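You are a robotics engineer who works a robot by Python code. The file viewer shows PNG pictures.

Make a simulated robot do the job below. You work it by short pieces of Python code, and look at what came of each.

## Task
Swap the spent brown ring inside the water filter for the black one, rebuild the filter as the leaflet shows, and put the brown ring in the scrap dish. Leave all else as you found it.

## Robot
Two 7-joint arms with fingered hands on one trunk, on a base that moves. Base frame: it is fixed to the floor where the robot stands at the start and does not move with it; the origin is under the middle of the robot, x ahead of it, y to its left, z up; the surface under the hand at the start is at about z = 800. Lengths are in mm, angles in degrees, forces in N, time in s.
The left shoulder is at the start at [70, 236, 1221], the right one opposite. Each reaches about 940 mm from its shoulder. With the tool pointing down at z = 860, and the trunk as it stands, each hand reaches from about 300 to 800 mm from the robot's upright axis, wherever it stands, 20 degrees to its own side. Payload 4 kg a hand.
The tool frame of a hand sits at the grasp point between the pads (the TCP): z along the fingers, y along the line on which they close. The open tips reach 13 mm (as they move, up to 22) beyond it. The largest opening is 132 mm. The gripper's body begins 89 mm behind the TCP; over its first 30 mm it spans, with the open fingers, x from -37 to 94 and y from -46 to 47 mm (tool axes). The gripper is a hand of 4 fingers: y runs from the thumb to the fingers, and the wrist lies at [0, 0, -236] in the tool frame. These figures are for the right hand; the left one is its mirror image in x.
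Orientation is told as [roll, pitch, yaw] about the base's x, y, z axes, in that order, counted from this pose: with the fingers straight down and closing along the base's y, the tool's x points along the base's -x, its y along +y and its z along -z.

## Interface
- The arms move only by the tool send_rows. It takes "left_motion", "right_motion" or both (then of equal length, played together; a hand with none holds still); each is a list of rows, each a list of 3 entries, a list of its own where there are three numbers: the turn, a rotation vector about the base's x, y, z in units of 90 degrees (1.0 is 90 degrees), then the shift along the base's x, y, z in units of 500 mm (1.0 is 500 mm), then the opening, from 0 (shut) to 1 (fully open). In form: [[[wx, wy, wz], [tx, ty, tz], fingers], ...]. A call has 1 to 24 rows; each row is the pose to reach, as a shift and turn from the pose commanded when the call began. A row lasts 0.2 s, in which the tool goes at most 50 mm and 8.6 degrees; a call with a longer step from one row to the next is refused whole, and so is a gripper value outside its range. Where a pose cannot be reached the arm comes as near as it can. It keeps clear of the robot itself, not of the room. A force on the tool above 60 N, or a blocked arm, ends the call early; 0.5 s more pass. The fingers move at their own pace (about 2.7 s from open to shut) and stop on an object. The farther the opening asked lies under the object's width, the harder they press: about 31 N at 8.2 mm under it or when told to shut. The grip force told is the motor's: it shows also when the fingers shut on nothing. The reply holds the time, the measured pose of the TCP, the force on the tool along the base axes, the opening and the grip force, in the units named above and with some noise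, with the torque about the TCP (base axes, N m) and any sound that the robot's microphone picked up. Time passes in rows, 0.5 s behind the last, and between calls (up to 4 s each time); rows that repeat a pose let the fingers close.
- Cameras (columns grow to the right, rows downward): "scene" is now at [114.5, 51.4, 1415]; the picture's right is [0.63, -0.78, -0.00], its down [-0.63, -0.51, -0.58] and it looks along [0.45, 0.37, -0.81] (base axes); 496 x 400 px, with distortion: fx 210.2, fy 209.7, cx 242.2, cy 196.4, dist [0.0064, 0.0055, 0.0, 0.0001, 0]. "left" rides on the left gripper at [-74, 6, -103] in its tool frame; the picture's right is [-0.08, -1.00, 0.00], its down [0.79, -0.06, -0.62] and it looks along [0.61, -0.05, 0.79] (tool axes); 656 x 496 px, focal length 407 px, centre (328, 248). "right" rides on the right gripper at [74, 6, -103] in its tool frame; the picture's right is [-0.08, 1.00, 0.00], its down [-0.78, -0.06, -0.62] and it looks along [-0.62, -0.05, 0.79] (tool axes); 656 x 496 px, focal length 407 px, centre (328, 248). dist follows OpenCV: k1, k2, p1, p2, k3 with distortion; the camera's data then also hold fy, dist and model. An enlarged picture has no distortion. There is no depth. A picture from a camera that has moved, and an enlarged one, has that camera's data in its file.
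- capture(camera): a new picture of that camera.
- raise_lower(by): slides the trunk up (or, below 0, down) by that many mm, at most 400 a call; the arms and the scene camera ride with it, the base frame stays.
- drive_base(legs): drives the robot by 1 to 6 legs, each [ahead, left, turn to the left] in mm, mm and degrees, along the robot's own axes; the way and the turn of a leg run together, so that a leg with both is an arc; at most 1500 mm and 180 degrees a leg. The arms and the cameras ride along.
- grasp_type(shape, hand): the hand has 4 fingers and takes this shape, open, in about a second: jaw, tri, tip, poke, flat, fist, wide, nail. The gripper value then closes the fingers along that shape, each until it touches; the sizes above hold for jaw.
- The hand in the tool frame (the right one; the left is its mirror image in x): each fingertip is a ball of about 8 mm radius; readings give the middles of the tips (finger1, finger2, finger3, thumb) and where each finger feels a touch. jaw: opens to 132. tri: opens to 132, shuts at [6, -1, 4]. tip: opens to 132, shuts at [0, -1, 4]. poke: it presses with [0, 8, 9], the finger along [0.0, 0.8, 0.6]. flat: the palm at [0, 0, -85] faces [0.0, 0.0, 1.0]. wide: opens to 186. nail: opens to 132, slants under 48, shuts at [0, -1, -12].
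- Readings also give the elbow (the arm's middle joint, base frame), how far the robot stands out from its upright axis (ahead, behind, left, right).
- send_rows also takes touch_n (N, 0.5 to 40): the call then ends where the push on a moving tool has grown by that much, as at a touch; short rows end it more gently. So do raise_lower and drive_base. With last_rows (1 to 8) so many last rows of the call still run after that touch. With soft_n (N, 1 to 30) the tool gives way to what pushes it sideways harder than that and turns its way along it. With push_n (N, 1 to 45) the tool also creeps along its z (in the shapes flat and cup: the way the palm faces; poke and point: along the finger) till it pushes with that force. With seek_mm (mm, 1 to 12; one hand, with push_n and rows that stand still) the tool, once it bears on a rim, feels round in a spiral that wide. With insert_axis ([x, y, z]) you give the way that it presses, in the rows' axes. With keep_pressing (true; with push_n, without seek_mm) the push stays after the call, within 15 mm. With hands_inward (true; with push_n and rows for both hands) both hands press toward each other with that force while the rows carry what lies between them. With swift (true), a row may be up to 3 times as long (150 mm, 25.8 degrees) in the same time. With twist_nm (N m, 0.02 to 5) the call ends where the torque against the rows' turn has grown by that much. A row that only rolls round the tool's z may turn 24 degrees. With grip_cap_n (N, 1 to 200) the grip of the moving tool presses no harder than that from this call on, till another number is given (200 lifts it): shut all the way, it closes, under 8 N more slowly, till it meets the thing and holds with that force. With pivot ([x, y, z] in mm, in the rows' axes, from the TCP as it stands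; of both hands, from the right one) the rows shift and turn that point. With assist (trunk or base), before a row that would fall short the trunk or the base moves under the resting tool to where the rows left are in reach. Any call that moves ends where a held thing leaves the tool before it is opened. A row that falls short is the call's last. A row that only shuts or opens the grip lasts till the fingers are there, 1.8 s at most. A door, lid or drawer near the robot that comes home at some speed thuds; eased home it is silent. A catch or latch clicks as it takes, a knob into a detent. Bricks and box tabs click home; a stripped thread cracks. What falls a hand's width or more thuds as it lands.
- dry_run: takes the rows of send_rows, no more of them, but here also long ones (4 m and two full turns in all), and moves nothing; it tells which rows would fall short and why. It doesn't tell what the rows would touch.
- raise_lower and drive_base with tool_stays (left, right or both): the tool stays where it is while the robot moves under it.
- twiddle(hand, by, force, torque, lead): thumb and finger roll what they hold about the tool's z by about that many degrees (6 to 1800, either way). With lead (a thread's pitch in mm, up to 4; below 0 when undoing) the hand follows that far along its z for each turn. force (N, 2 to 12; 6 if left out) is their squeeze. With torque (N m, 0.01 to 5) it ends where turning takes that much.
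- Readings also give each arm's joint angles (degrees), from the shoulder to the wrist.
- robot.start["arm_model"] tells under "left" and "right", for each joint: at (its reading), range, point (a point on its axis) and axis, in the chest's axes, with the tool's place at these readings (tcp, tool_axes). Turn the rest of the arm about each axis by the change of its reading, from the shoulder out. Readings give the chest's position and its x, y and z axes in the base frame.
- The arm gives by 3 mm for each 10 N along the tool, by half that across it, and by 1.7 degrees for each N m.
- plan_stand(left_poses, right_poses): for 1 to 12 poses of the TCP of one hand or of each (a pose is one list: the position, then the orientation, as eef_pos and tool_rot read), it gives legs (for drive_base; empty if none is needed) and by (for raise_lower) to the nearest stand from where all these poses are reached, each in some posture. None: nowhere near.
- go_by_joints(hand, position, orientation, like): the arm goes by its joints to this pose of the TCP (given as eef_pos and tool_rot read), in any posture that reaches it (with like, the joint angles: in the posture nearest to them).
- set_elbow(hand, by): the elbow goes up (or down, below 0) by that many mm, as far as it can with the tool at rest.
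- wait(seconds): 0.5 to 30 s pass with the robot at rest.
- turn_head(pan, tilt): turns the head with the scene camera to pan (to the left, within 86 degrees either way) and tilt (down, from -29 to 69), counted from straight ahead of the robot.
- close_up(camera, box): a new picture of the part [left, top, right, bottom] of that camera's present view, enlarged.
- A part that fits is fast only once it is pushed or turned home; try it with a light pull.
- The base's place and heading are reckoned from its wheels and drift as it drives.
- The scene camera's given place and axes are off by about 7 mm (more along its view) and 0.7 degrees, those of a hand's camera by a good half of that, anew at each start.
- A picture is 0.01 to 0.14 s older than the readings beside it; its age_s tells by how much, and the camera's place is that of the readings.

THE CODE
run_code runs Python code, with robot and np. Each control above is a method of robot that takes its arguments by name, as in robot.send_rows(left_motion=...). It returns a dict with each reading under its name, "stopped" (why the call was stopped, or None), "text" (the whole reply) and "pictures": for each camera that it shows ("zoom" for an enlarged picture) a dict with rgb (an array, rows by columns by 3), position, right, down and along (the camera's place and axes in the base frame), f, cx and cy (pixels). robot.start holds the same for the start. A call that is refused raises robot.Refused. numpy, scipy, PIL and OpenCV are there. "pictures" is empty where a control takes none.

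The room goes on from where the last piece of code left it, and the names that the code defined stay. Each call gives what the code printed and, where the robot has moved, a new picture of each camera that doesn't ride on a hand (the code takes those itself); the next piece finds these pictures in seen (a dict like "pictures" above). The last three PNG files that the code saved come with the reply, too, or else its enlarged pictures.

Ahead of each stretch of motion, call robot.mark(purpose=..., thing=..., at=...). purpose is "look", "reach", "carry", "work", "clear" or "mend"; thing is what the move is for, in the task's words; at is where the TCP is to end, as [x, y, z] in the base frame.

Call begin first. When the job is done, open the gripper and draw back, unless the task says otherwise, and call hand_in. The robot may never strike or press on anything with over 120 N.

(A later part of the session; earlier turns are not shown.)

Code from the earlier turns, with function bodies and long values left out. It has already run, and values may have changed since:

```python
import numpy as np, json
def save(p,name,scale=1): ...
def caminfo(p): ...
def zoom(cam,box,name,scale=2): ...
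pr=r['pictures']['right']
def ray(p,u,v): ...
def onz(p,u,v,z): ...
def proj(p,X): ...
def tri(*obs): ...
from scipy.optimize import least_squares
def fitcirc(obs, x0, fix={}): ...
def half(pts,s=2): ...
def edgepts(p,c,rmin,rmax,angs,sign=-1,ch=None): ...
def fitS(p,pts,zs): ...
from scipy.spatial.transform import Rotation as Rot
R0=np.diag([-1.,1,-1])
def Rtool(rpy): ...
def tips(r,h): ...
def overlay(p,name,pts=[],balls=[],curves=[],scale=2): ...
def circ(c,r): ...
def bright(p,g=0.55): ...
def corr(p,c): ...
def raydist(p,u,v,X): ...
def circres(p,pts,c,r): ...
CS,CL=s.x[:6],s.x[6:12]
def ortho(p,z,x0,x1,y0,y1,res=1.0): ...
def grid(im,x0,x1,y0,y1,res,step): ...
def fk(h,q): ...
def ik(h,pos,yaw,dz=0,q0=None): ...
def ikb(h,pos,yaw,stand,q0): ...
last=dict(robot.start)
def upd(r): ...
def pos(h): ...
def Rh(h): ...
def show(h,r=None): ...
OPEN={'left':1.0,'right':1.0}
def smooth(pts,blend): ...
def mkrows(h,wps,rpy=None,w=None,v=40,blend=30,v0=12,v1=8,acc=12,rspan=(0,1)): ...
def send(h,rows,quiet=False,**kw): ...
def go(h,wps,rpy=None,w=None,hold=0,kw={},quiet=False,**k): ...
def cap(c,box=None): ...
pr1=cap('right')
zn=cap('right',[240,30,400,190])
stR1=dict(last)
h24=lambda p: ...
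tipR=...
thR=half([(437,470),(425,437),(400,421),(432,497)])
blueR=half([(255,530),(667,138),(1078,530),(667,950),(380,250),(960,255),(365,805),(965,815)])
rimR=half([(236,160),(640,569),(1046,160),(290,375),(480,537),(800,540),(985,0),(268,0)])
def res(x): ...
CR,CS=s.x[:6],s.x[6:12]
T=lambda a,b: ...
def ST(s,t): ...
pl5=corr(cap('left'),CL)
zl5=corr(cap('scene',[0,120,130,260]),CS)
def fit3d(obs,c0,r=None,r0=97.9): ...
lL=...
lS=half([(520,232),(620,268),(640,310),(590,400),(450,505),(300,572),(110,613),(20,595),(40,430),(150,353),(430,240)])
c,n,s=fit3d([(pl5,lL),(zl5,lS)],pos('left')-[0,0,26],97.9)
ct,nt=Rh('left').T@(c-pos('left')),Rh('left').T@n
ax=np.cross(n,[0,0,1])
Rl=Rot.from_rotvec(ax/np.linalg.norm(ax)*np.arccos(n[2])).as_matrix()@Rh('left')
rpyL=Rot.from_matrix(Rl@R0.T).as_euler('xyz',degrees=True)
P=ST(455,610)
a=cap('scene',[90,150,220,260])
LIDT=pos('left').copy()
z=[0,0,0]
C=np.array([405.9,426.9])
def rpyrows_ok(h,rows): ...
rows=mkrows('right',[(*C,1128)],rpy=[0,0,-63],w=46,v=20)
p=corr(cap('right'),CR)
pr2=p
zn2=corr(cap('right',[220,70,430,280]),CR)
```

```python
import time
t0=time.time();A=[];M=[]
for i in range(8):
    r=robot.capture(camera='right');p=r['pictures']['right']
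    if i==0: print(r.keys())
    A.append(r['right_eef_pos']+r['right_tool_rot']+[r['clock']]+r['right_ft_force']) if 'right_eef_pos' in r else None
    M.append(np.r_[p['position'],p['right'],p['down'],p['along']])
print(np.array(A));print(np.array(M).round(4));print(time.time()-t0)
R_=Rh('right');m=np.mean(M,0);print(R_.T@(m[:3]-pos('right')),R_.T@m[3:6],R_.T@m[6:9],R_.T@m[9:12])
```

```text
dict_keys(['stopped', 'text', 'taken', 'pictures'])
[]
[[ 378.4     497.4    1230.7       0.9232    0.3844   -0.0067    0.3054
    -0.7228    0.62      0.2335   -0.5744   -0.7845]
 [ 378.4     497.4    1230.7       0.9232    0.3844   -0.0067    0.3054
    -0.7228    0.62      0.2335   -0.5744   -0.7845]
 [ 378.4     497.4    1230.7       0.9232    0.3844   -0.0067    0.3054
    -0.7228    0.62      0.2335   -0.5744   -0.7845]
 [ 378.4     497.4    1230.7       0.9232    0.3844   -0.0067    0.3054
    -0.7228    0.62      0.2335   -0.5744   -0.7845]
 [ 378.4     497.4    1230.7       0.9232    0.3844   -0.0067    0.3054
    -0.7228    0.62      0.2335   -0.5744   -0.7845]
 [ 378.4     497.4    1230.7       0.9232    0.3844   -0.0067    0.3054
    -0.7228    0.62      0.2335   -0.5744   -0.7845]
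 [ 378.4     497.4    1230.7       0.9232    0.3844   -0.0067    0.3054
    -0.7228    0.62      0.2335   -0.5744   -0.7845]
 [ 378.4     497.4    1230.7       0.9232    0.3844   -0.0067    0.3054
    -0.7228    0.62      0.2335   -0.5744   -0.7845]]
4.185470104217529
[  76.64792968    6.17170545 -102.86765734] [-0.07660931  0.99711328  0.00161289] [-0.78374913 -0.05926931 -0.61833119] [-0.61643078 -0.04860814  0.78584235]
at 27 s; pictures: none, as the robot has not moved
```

```python
def nominal(h):
    sx=1 if h=='right' else -1
    al=np.array([-0.615*sx,-0.049,0.787]);al/=np.linalg.norm(al);ri=np.cross([0,0,1.],al)*-1;ri/=np.linalg.norm(ri)
    if ri[1]*sx<0: ri=-ri
    return dict(position=np.array([74.*sx,6,-103]),right=ri,down=np.cross(al,ri),along=al)
print(nominal('right'),nominal('left'))
def intool(p,h='right',c=None):
    q=dict(p);q.update(nominal(h))
    if 'rel' in p: 
        B=np.array([q['right'],q['down'],q['along']]).T@p['rel'];q['right'],q['down'],q['along']=B.T
    return q if c is None else corr(q,c)
print(caminfo(zn2))
tp2=np.array(last['right_fingertips'])
overlay(bright(intool(pr2),0.6),'a.png',balls=[(t,8) for t in tp2])
overlay(bright(intool(pr1),0.6),'b.png',balls=[(t,8) for t in np.array(stR1['right_fingertips'])])
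overlay(bright(intool(pr),0.5),'c.png',balls=[(t,8) for t in np.array(robot.start['right_fingertips'])])
```

```text
{'position': array([  74.,    6., -103.]), 'right': array([-0.0794231,  0.996841 , -0.       ]), 'down': array([-0.78451582, -0.06250614, -0.61695049]), 'along': array([-0.61500154, -0.04900012,  0.78700197])} {'position': array([ -74.,    6., -103.]), 'right': array([-0.0794231, -0.996841 ,  0.       ]), 'down': array([ 0.78451582, -0.06250614, -0.61695049]), 'along': array([ 0.61500154, -0.04900012,  0.78700197])}
{'position': [378.934, 495.715, 1229.574], 'right': [0.925, 0.38, -0.002], 'down': [0.303, -0.733, 0.609], 'along': [0.23, -0.564, -0.793], 'f': 961.3, 'cx': 335.1, 'cy': 420.4, 'age_s': 0.022, 'rgb': (496, 656, 3)}
at 27 s; pictures: a.png, b.png, c.png
```

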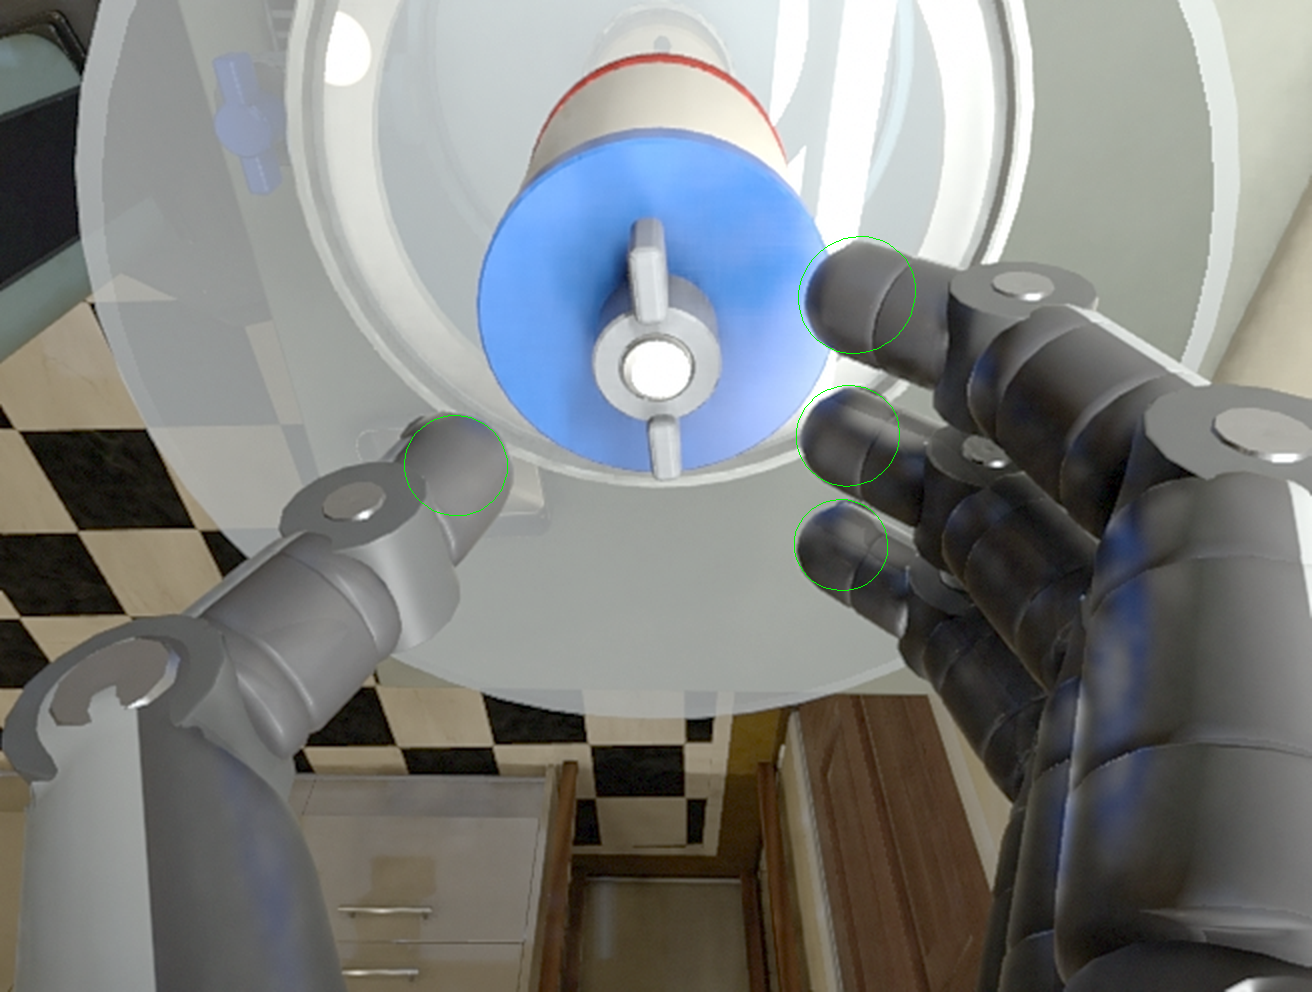

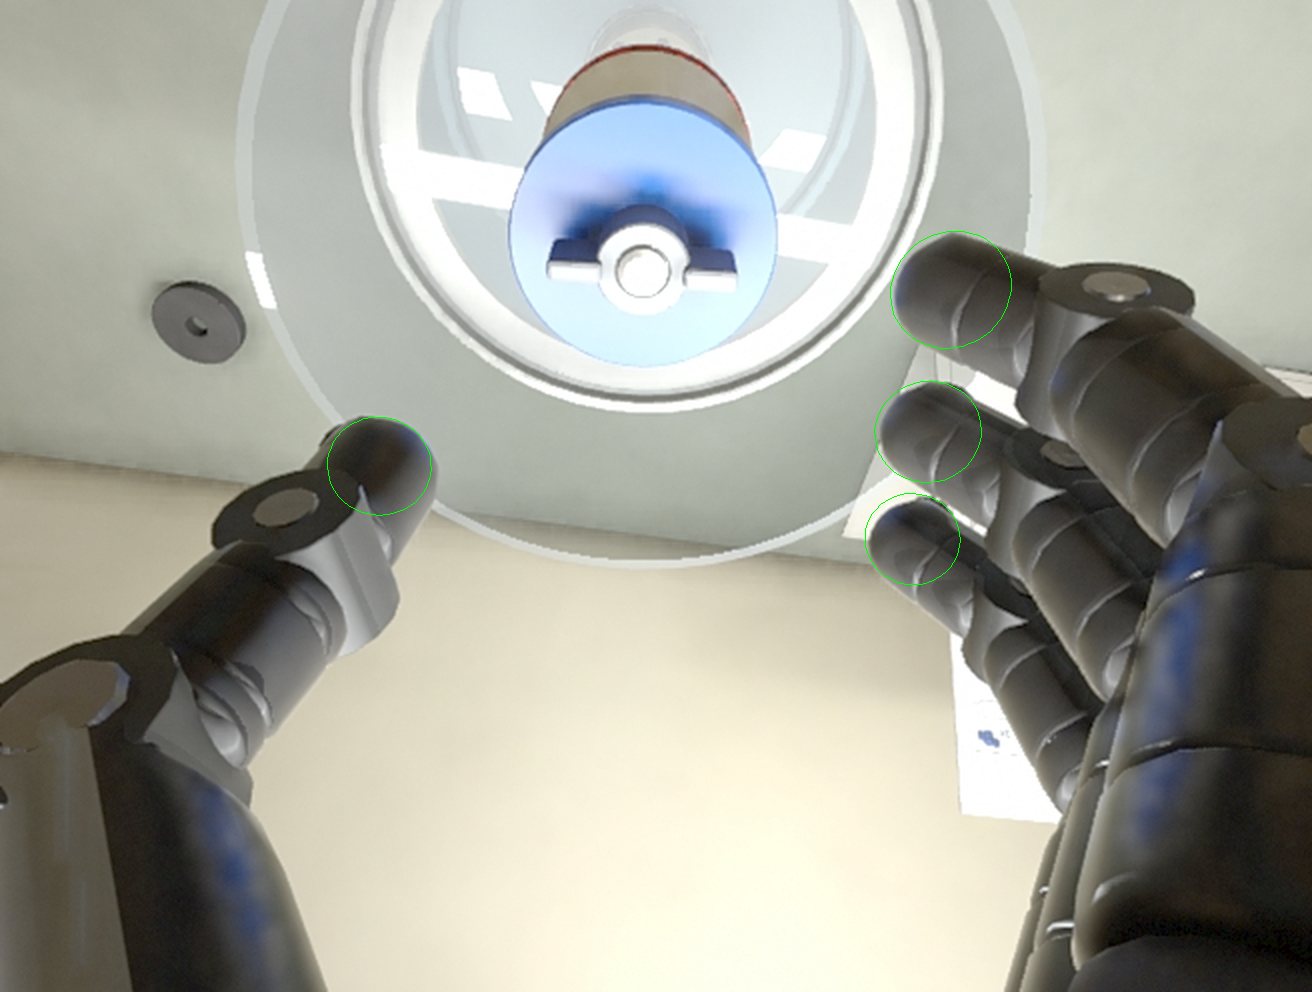

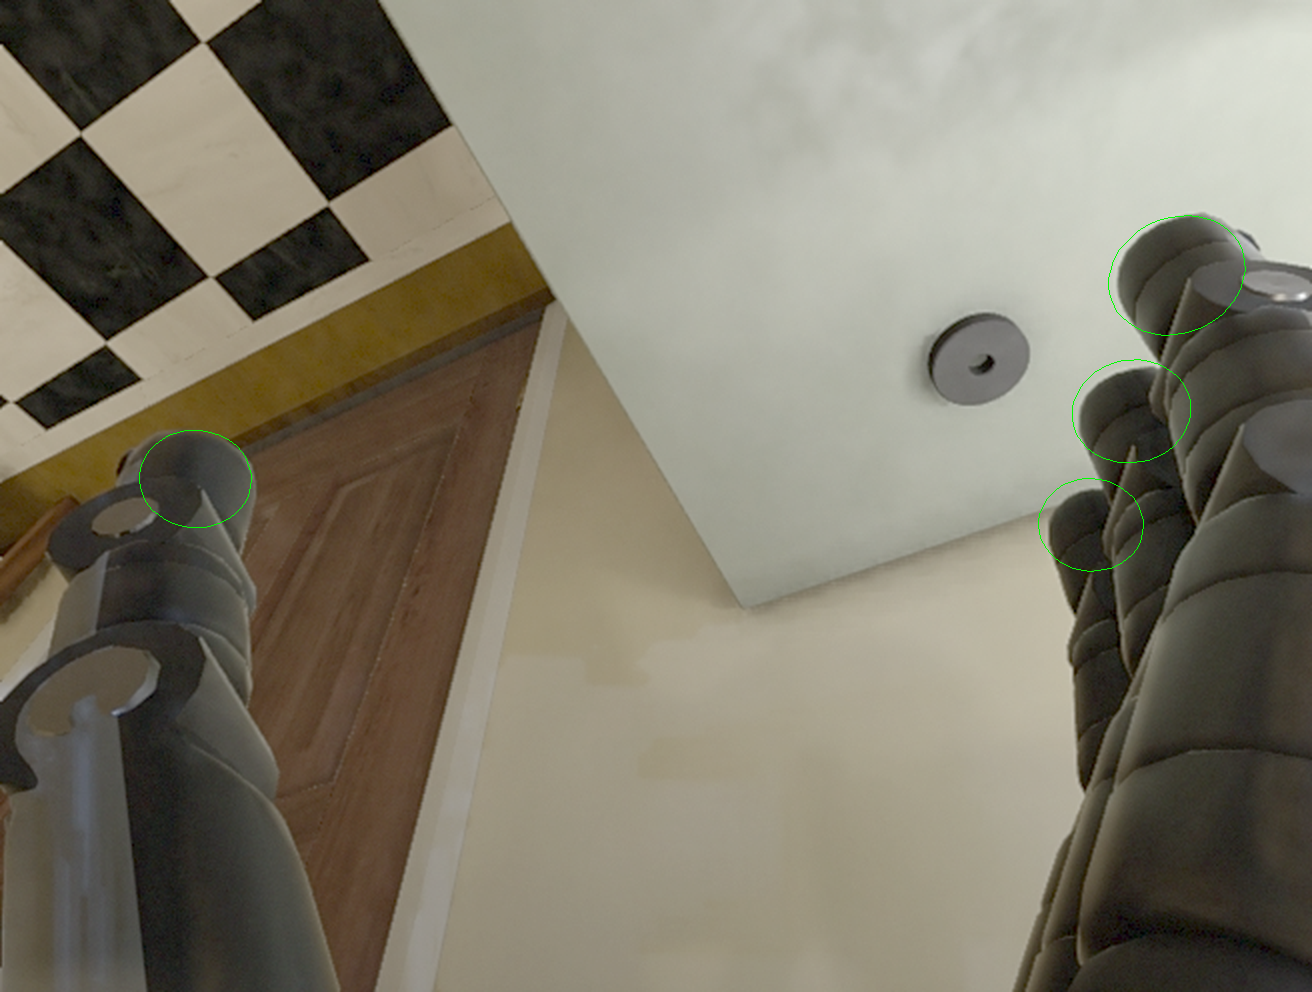

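```python
def handcam(p,tcp,R,c,h='right'):
    q=intool(p,h,c);q['position']=np.array(tcp)+R@q['position']
    for k in('right','down','along'): q[k]=R@q[k]
    return q
blueR2=half([(257,390),(660,10),(400,88),(900,75),(300,215),(1040,210),(345,668),(520,762),(850,750),(1000,650),(275,540)])
hub2=half([(521,530),(825,525),(570,432),(775,432),(570,625),(780,625)])
hub1=half([(665,506),(668,790),(560,555),(775,560),(560,738),(775,742)])
rim2=half([(76,180),(1239,170),(660,718),(120,400),(1190,390),(105,0),(1210,0),(440,675),(880,672)])
red1=half([(645,44),(580,73),(712,73),(556,110),(738,110)]);red2=half([(660,53),(580,88),(745,88),(538,140),(782,140)])
tipR2=[(0,half([(806,295),(815,325),(840,346),(822,260)])),(1,half([(801,437),(810,462),(832,480),(815,405)])),(2,half([(797,548),(805,573),(825,590),(810,518)]))]
tipR0=[(0,half([(1118,275),(1135,240),(1170,219),(1128,305)])),(1,half([(1080,412),(1095,383),(1125,369)])),(2,half([(1048,525),(1062,500),(1090,490)]))]
thumbs=[(pr,np.array(robot.start['right_fingertips'][3]),half([(255,490),(240,452),(205,433)])),(pr1,np.array([-0,-45,3.7]),thR),(pr2,np.array([0,-31.9,2.8]),half([(513,470),(500,433),(470,416)]))]
F0=np.array([[23.1,74,4.9],[0,74,4.9],[-23.1,74,4.9]]);F1=F0.copy();F1[:,1]=43.2;F2=F0.copy();F2[:,1]=30.5
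def res(x):
    cr=x[:6];t1=x[6:9];t2=x[9:12];cx,cy,zb_,rb,zr_,rr,zh,rh,zd,rd,rf,rt=x[12:24];a1=x[24:26];a2=x[26:28];o=[]
    for p_,tp,F in((pr,tipR0,F0),(pr1,tipR,F1),(pr2,tipR2,F2)):
        P=intool(p_,'right',cr)
        for i,pts in tp:o+=[(raydist(P,u,v,F[i])-rf)/0.5 for u,v in pts]
    for p_,X,pts in thumbs:o+=[(raydist(intool(p_,'right',cr),u,v,X)-rt)/0.7 for u,v in pts]
    R1,R2=Rtool([*a1,35.8]),Rtool([*a2,-63])
    for t,R,Z,Pp,bl,hb,rm,rd_ in((t1,R1,zn,pr1,blueR,hub1,rimR,red1),(t2,R2,zn2,pr2,blueR2,hub2,rim2,red2)):
        Z=handcam(Z,t,R,cr);Pp=handcam(Pp,t,R,cr)
        o+=list(circres(Z,bl,[cx,cy,zb_],rb)/0.3)+list(circres(Z,hb,[cx,cy,zh],rh)/0.2)+list(circres(Pp,rm,[cx,cy,zr_],rr)/0.6)+list(circres(Pp,rd_,[cx,cy,zd],rd)/0.6)
    o+=list((t1-[398.3,426.8,1190.8])/0.6)+list((t2-[406.8,427.1,1127.9])/0.7)+list((a1-[0,0.1])/0.12)+list((a2-[-0.2,-0.1])/0.12)
    o+=list(cr[:3]/[3,3,5])+list(cr[3:]/0.4)+[(zb_-1081)/1.2,(zr_-1103.5)/1.2,(zd-1003)/2,(rd-36.5)/0.7,(zh-zb_-14.6)/0.7,(rf-7.7)/0.4,(rt-8.7)/0.6]
    return np.array(o)
s=least_squares(res,np.r_[np.zeros(6),398.3,426.8,1190.8,406.8,427,1128,406,427,1081,35,1103.5,94.5,1096,11.7,1003,36.5,7.7,8.7,0,0,0,0],loss='soft_l1')
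print(s.x.round(2));print(s.fun.round(1))
CRt=s.x[:6];print('rod from tcp',s.x[12:14]-s.x[9:11],'blue top',s.x[14]-s.x[11])
Z=handcam(zn2,s.x[9:12],Rtool([0,0,-63]),CRt);wa=onz(Z,*half([(648,262)])[0],1100.5);wb=onz(Z,*half([(693,798)])[0],1100.5);print(wa,wb,np.degrees(np.arctan2(*(wa-wb)[1::-1])))
```

```text
[  -0.21    0.04    1.61    0.29   -0.01    0.15  398.62  426.52 1190.69
  406.34  427.49 1127.88  406.34  427.36 1081.59   35.19 1103.64   94.57
 1096.37   11.76 1002.5    35.4     7.58    8.95    0.01    0.15   -0.22
   -0.15]
[ 0.3  0.2 -0.1 -0.5  0.2  0.3 -0.2  0.4  0.1 -1.1  0.5 -0.9 -1.1  0.5
  0.5 -0.  -0.4 -0.2  0.4  0.1 -0.3 -0.2  0.2 -0.6 -0.9  0.1  0.3 -0.1
 -0.1 -0.3  0.5  0.8  1.2 -0.3  0.2 -0.4 -0.7  0.4  0.6  0.1  0.5 -0.2
  0.1 -0.1 -0.3  0.3 -0.6 -0.3  0.1  1.1 -3.2 -3.2  1.   0.9 -1.  -0.7
 -1.6  0.2  0.1  0.2 -0.3  3.2  2.1  1.1 -6.3  0.6  1.3 -0.6 -0.5 -2.
 -1.2 -1.6 -0.1  2.6 -0.9  0.2 -0.4  5.9  0.5 -0.4  1.4  1.5  0.3  0.7
 -0.  -0.  -1.   0.5  0.  -0.3 -0.1  3.4  0.1 -0.5 -0.7 -1.6 -2.4  1.2
 -1.6  0.7 -0.2  1.5  0.5 -0.5 -0.2 -0.7  0.6 -0.   0.1  0.4 -0.2 -0.4
 -0.1  0.   0.3  0.7 -0.   0.4  0.5  0.1 -0.2 -1.6  0.2 -0.3  0.4]
rod from tcp [ 0.00103869 -0.13079372] blue top -46.29075262597621
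[ 395.87317195  448.65125574 1100.5       ] [ 416.49558477  407.45071874 1100.5       ] 116.5896819857222
at 27 s; pictures: none, as the robot has not moved
```

```python
CMD={'right':[np.array([406.3,427.45,1127.9]),Rtool([-0.1,-0.05,-63])],'left':[np.array([202.0,737.3,900.5]),Rtool([0,0,36])]}
ROD=np.array([406.3,427.35])
def rpos(h): return np.array(last[h+'_eef_pos'],float)
def pos(h): return CMD[h][0].copy()
def Rh(h): return CMD[h][1].copy()
def yawof(h): return Rot.from_matrix(Rh(h)@R0.T).as_euler('xyz',degrees=True)
def send(h,rows,quiet=False,**kw):
    r=upd(robot.send_rows(**{h+'_motion':rows},**kw));OPEN[h]=rows[-1][2]
    p0,Ra=CMD[h]
    if r['stopped'] or any(k in kw for k in('push_n','soft_n')):
        pm=rpos(h);Rm=Rtool(last[h+'_tool_rot'])
        if any(k in kw for k in('push_n','soft_n','last_rows')): CMD[h]=[pm,Rm]
        else:
            Ps=np.array([[0,0,0]]+[q[1] for q in rows])*500;Ws=np.array([[0,0,0]]+[q[0] for q in rows])*90
            ts=np.linspace(0,len(rows),len(rows)*40+1);I=np.arange(len(rows)+1)
            Pi=np.stack([np.interp(ts,I,Ps[:,k]) for k in range(3)],-1);Wi=np.stack([np.interp(ts,I,Ws[:,k]) for k in range(3)],-1)
            Ri=Rot.from_rotvec(Wi,degrees=True)*Rot.from_matrix(Ra)
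            e=np.linalg.norm(p0+Pi-pm,axis=1)**2+(np.degrees((Ri*Rot.from_matrix(Rm).inv()).magnitude())*3)**2;i=np.argmin(e)
            CMD[h]=[p0+Pi[i],Ri[i].as_matrix()];OPEN[h]=rows[min(int(ts[i]),len(rows)-1)][2]
    else: CMD[h]=[p0+np.array(rows[-1][1])*500,Rot.from_rotvec(np.array(rows[-1][0])*90,degrees=True).as_matrix()@Ra]
    if not quiet: show(h,r);print('   cmd',CMD[h][0].round(1),yawof(h).round(1))
    return r
Z3_=[0,0,0]
def grip(h,cap_n,n=2,w=0,**kw): return send(h,[[Z3_,Z3_,w/132]]*n,grip_cap_n=cap_n,**kw)
def hcam(box=None,h='right'): return handcam(cap(h,box),pos(h),Rh(h),CRt if h=='right' else CL,h)
robot.mark(purpose='reach',thing='wing nut',at=[406,427,1097])
go('right',[(*ROD,1097)],rpy=[0,0,-63.3],w=40,v=12,v0=6,v1=4)
grip('right',20,3)
a=hcam([200,100,460,330]);overlay(bright(a,0.8),'a.png',curves=[circ([*ROD,1096.4],11.7),circ([*ROD,1081.5],35.2)]);nutgrip0=a
b=cap('scene',[222,150,280,200]);save(bright(b,0.7),'b.png',2)
```

```text
t 29.1 stop None | right [406.0, 426.8, 1097.5] [0.0, -0.1, -63.0] F [0.2, -0.3, 0.3] T [-0.01, -0.04, 0.0] w 41.5 g 0.1
   tips [[23.0, 28.0, 5.2], [0.3, 27.2, 4.9], [-23.4, 28.7, 4.9], [-0.1, -28.7, 3.3]] q [128.7, -2.4, -118.4, 73.4, -73.4, 45.1, 171.4]
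   > right joints allow a turn about the tool's z of: [0.0, -360.0]
   cmd [ 406.3  427.4 1097. ] [  0.    0.  -63.3]
t 31.0 stop None | right [407.5, 425.9, 1098.4] [0.1, -0.1, -63.0] F [1.0, 1.0, 0.9] T [0.04, -0.01, -0.03] w 13.5 g 19.8
   tips [[22.8, 8.7, 6.2], [0.3, 19.1, 5.3], [-23.4, 10.2, 6.0], [-0.4, -19.6, 4.0]] q [128.7, -2.4, -118.4, 73.3, -73.4, 45.1, 171.3]
   > left_mean force: [0.04, -0.04, -0.01]
   > right_mean force: [0.0, -0.15, 0.04]
   > right_touch: [[22.5, 3.0, 5.4], [0.7, 11.7, 5.0], [-23.0, 2.6, 5.4], [-0.5, -12.3, 4.0]]
   > right joints allow a turn about the tool's z of: [0.0, -360.0]
   cmd [ 406.3  427.4 1097. ] [  0.    0.  -63.3]
at 31 s; pictures: scene, a.png, b.png
```

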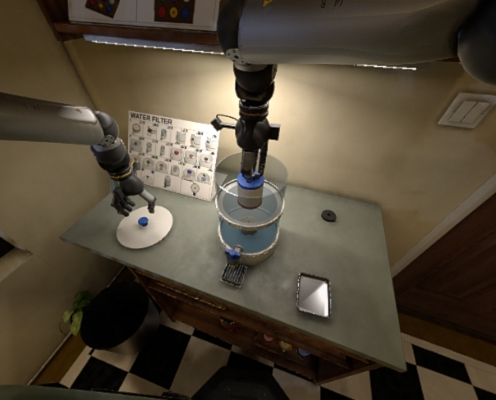

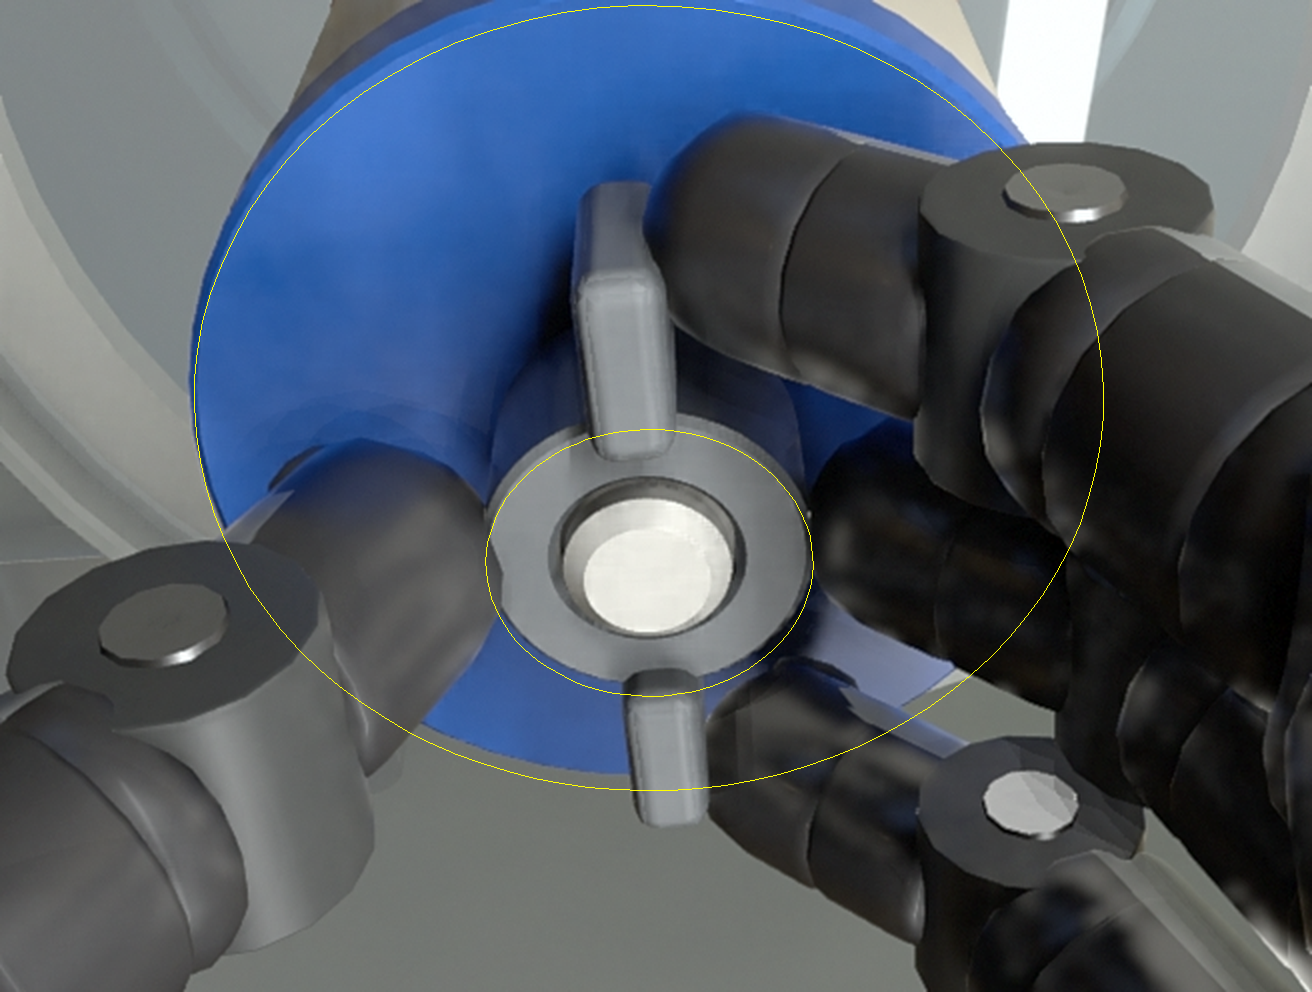

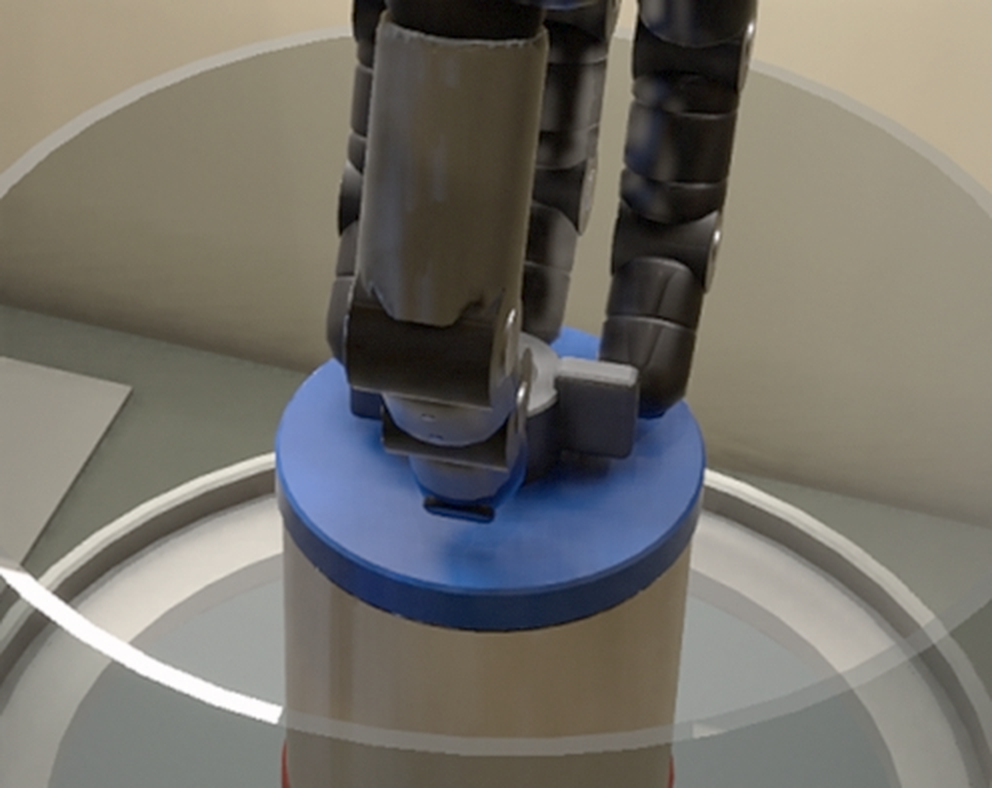

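```python
def turnrows(angs,dz_per_turn=0,g=0,dxy=(0,0)):
    return [[[0,0,a/90],[dxy[0]*a/angs[-1]/500,dxy[1]*a/angs[-1]/500,dz_per_turn*a/360/500],g] for a in angs]
robot.mark(purpose='work',thing='wing nut',at=[406,427,1098])
r=send('right',turnrows([3,8,15,23,31,39,47,55,63,71,79,86,90,90,90],2.0),twist_nm=1.0)
a=hcam([200,100,460,330]);overlay(bright(a,0.8),'a.png',curves=[circ([*ROD,1096.4],11.7),circ([*ROD,1081.5],35.2)])
b=cap('scene',[228,158,274,196]);save(bright(b,0.7),'b.png',2.4)
```

```text
t 34.2 stop None | right [407.2, 425.4, 1098.4] [0.0, -0.1, 26.8] F [0.5, 0.8, -0.9] T [0.03, 0.02, -0.03] w 14.0 g 19.3
   tips [[22.7, 9.4, 4.7], [-0.9, 18.1, 4.9], [-23.1, 8.9, 4.7], [0.5, -17.1, 2.8]] q [137.6, -5.5, -132.8, 79.8, -50.0, 54.2, 95.8]
   > left_mean force: [0.07, 0.45, 0.16]
   > right_mean force: [1.43, 0.81, 0.15]
   > right_touch: [[22.6, 3.8, 5.2], [-0.6, 12.3, 4.9], [-23.1, 2.8, 4.9], [0.0, -12.2, 2.9]]
   > right joints allow a turn about the tool's z of: [90.0, -280.0]
   cmd [ 406.3  427.4 1097.5] [ 0.   0.  26.7]
at 34 s; pictures: scene, a.png, b.png
```

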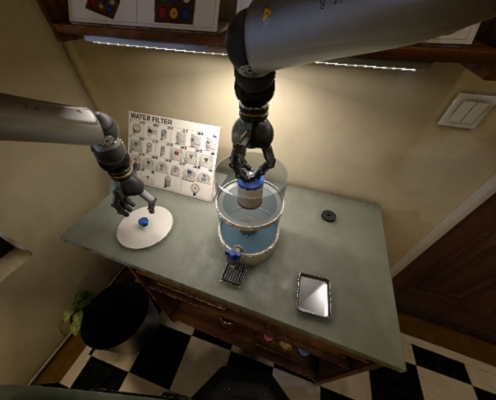

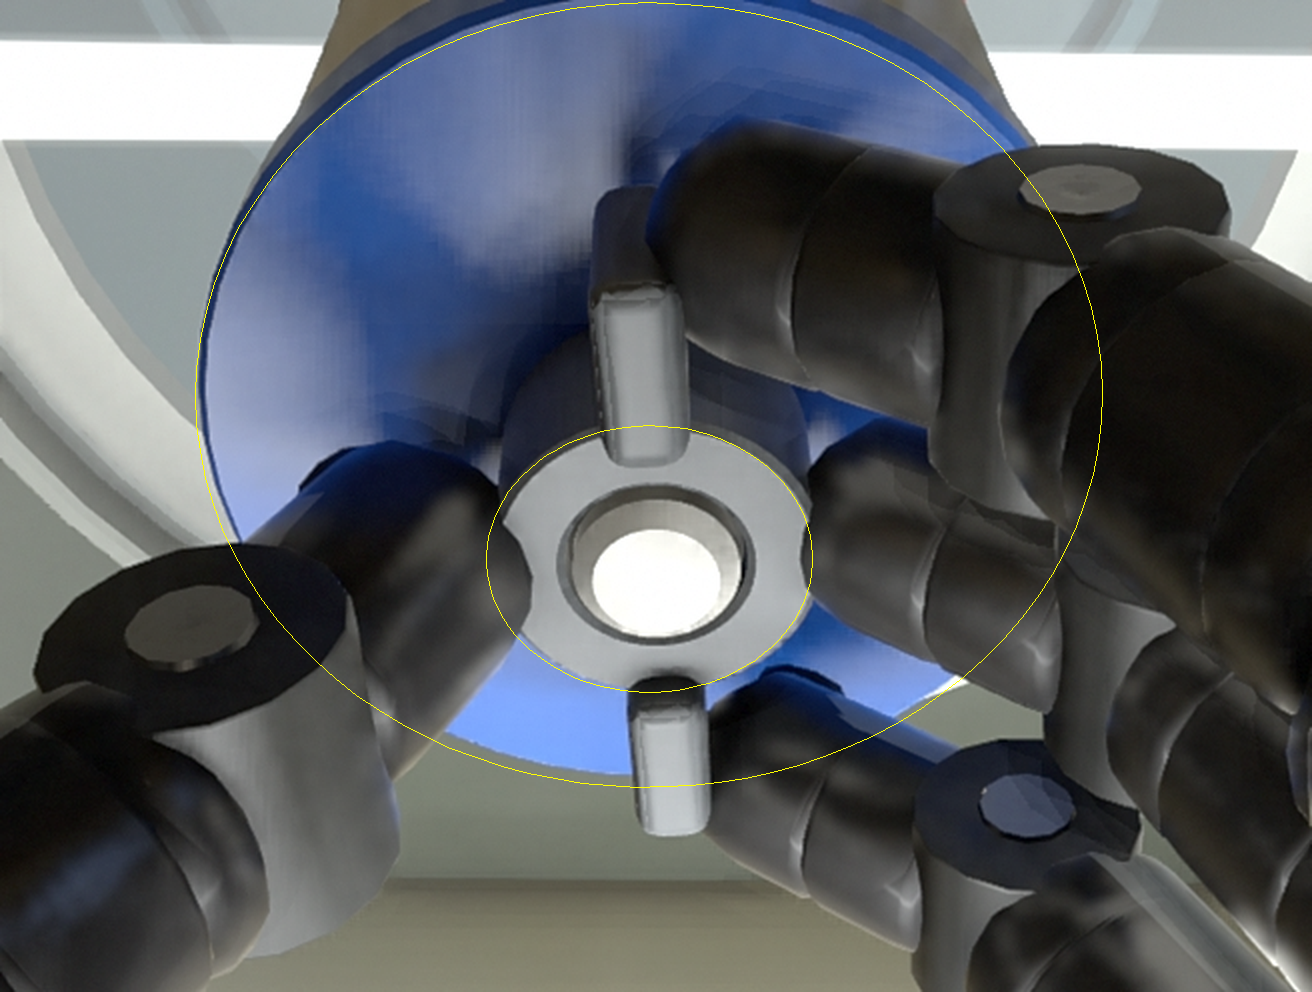

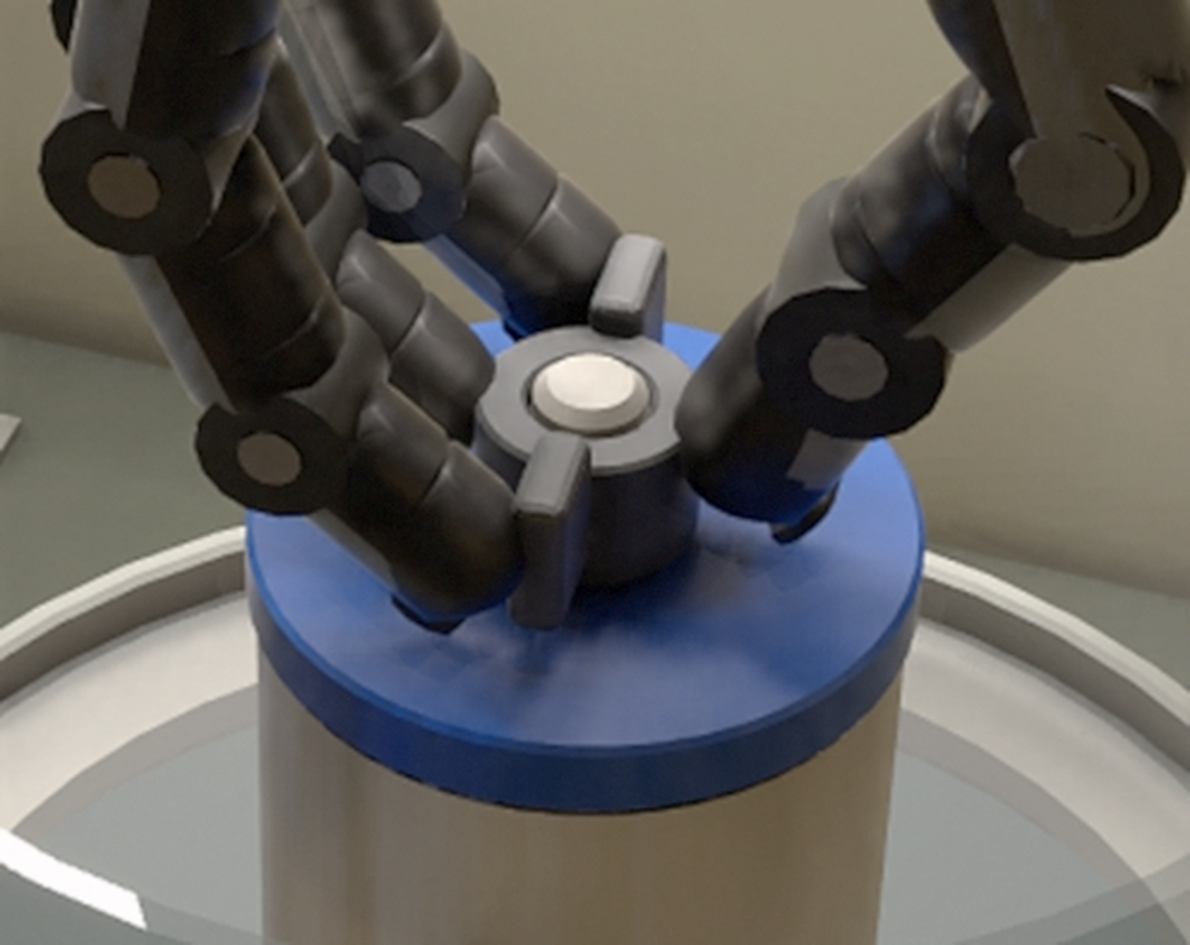

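```python
def ramp(total,vmax=20,acc=7):
    n=1
    while True:
        st_=np.minimum(np.minimum(acc*(1+np.arange(n)),acc*(1+np.arange(n))[::-1]),vmax)
        if st_.sum()>=abs(total): return list(np.cumsum(st_)/st_.sum()*total)
        n+=1
rows=turnrows(ramp(270)+[270,270],3.2)
print(len(rows),robot.dry_run(right_motion=rows)['text'])
try:
    r=send('right',rows,twist_nm=0.8)
except robot.Refused as e: print('refused',e)
a=hcam([200,100,460,330]);overlay(bright(a,0.8),'a.png',curves=[circ([*ROD,1096.4],11.7),circ([*ROD,1081.5],35.2)])
b=cap('scene',[228,158,274,196]);save(bright(b,0.7),'b.png',2.4)
```

```text
18 every row is in reach
right fingertips at the last pose, as now bent (base frame): [[404.0, 451.0, 1096.0], [423.0, 434.0, 1096.0], [425.0, 409.0, 1096.0], [391.0, 418.0, 1098.0]]
t 37.9 stop None | right [407.5, 425.9, 1101.1] [0.0, -0.2, -63.4] F [1.6, -1.0, -0.9] T [-0.01, -0.04, -0.04] w 14.0 g 20.2
   tips [[22.8, 10.3, 5.5], [-0.9, 18.1, 4.9], [-22.5, 8.2, 4.3], [0.5, -17.1, 2.8]] q [142.3, -8.4, -140.9, 82.3, -34.5, 57.9, -164.6]
   > left_mean force: [-0.28, 0.13, -0.4]
   > right_mean force: [1.58, 0.44, -0.44]
   > right_touch: [[22.3, 4.0, 5.3], [0.4, 12.1, 4.9], [-23.1, 3.7, 5.3], [0.7, -12.0, 2.6]]
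   > right joints allow a turn about the tool's z of: [360.0, -10.0]
   cmd [ 406.3  427.4 1099.9] [  0.    0.  -63.3]
at 38 s; pictures: scene, a.png, b.png
```

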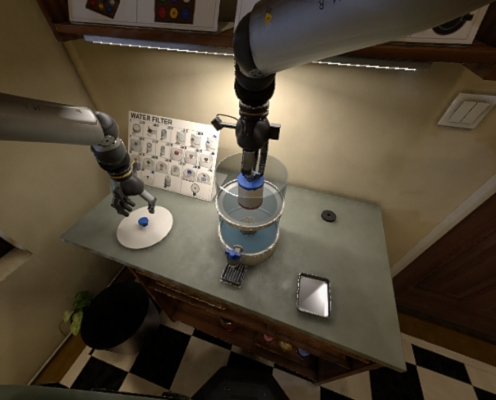

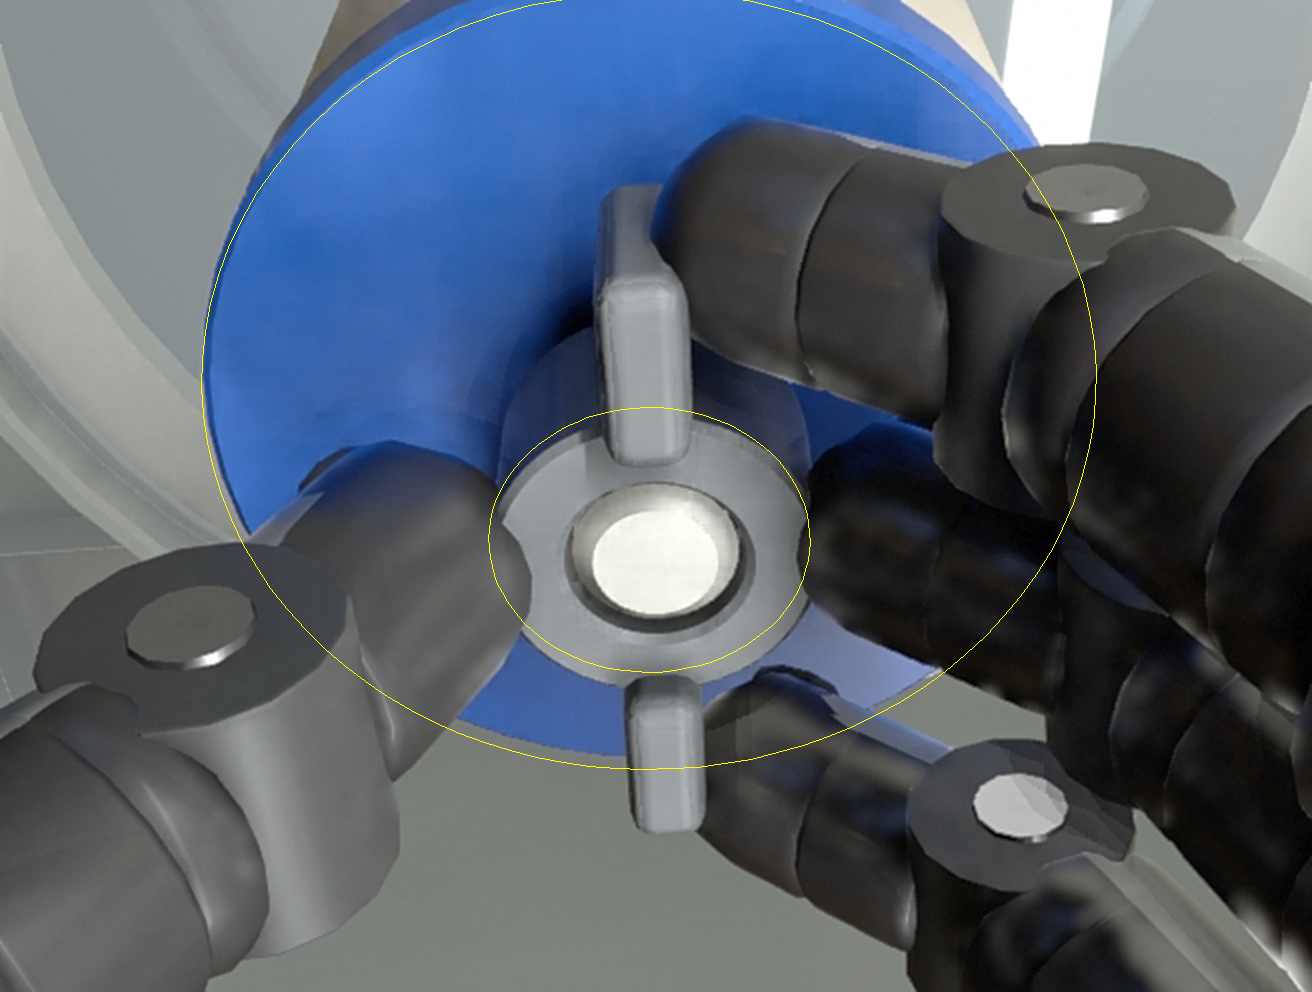

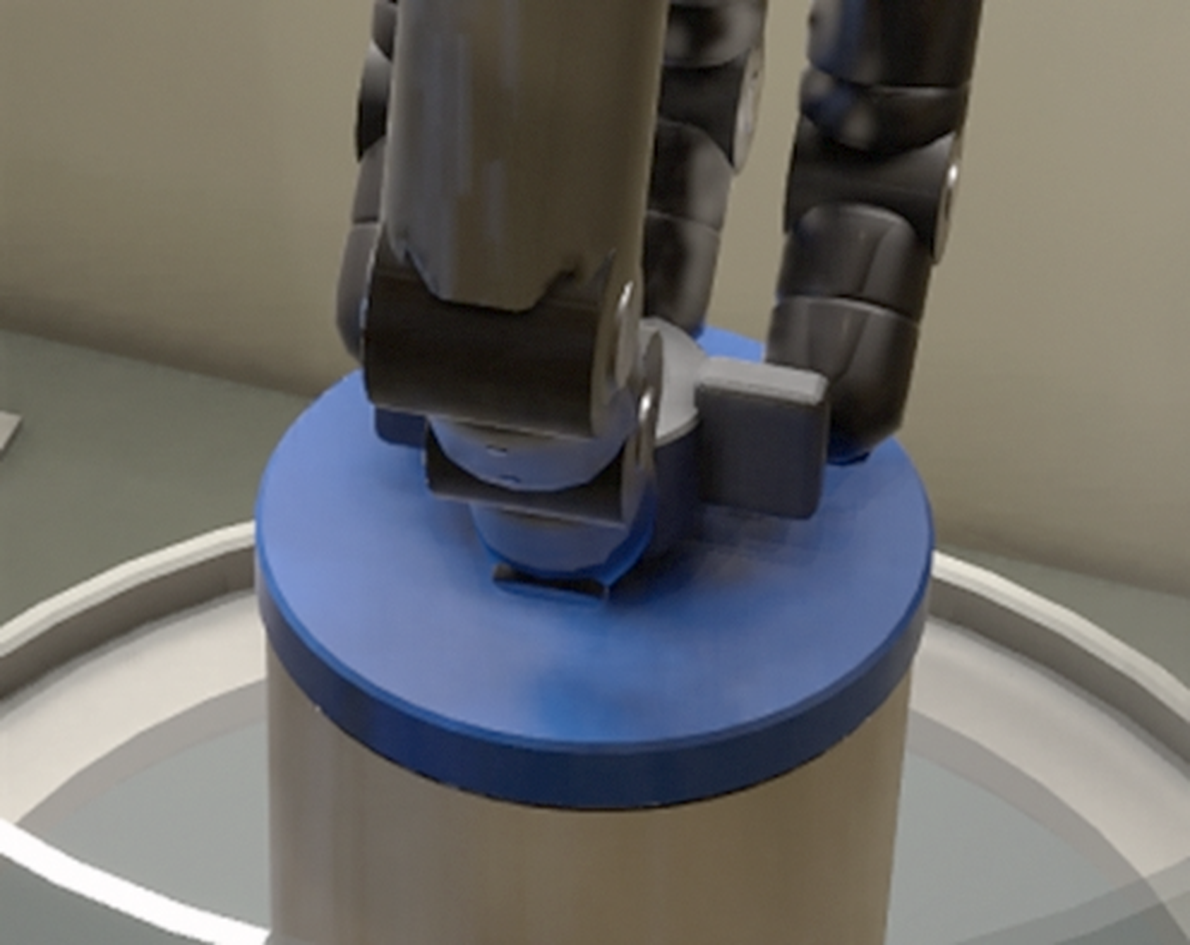

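```python
robot.mark(purpose='work',thing='wing nut',at=[406,427,1106])
r=send('right',[[Z3_,[0,0,d/500],0] for d in (1,2,3,4.5,6,6)],touch_n=2.5)
a=hcam([200,100,460,330]);overlay(bright(a,0.8),'a.png',curves=[circ([*ROD,1096.4],11.7),circ([*ROD,1081.5],35.2)])
b=cap('scene',[228,158,274,196]);save(bright(b,0.7),'b.png',2.4)
```

```text
t 39.1 stop stopped in row 4 (right hand): the force on the tool changed by as much as was asked; the commanded pose now lies on the row's line, as far along as the tool got | right [407.6, 425.9, 1101.2] [0.0, -0.3, -63.6] F [1.3, 0.5, -1.7] T [0.02, 0.01, 0.03] w 14.0 g 20.1
   tips [[22.8, 10.3, 5.5], [-0.9, 18.1, 4.9], [-22.5, 8.2, 4.3], [0.5, -17.1, 2.8]] q [142.3, -8.3, -140.8, 82.3, -34.5, 57.9, -164.4]
   > right_touch: [[22.9, 3.2, 5.0], [0.2, 12.0, 5.1], [-22.8, 2.7, 5.1], [0.8, -11.9, 2.2]]
   > right joints allow a turn about the tool's z of: [360.0, -10.0]
   > stopped in row 4 (right hand): the force on the tool changed by as much as was asked; the commanded pose now lies on the row's line, as far along as the tool got
   cmd [ 406.3  427.4 1101.2] [  0.    0.  -63.3]
at 39 s; pictures: scene, a.png, b.png
```

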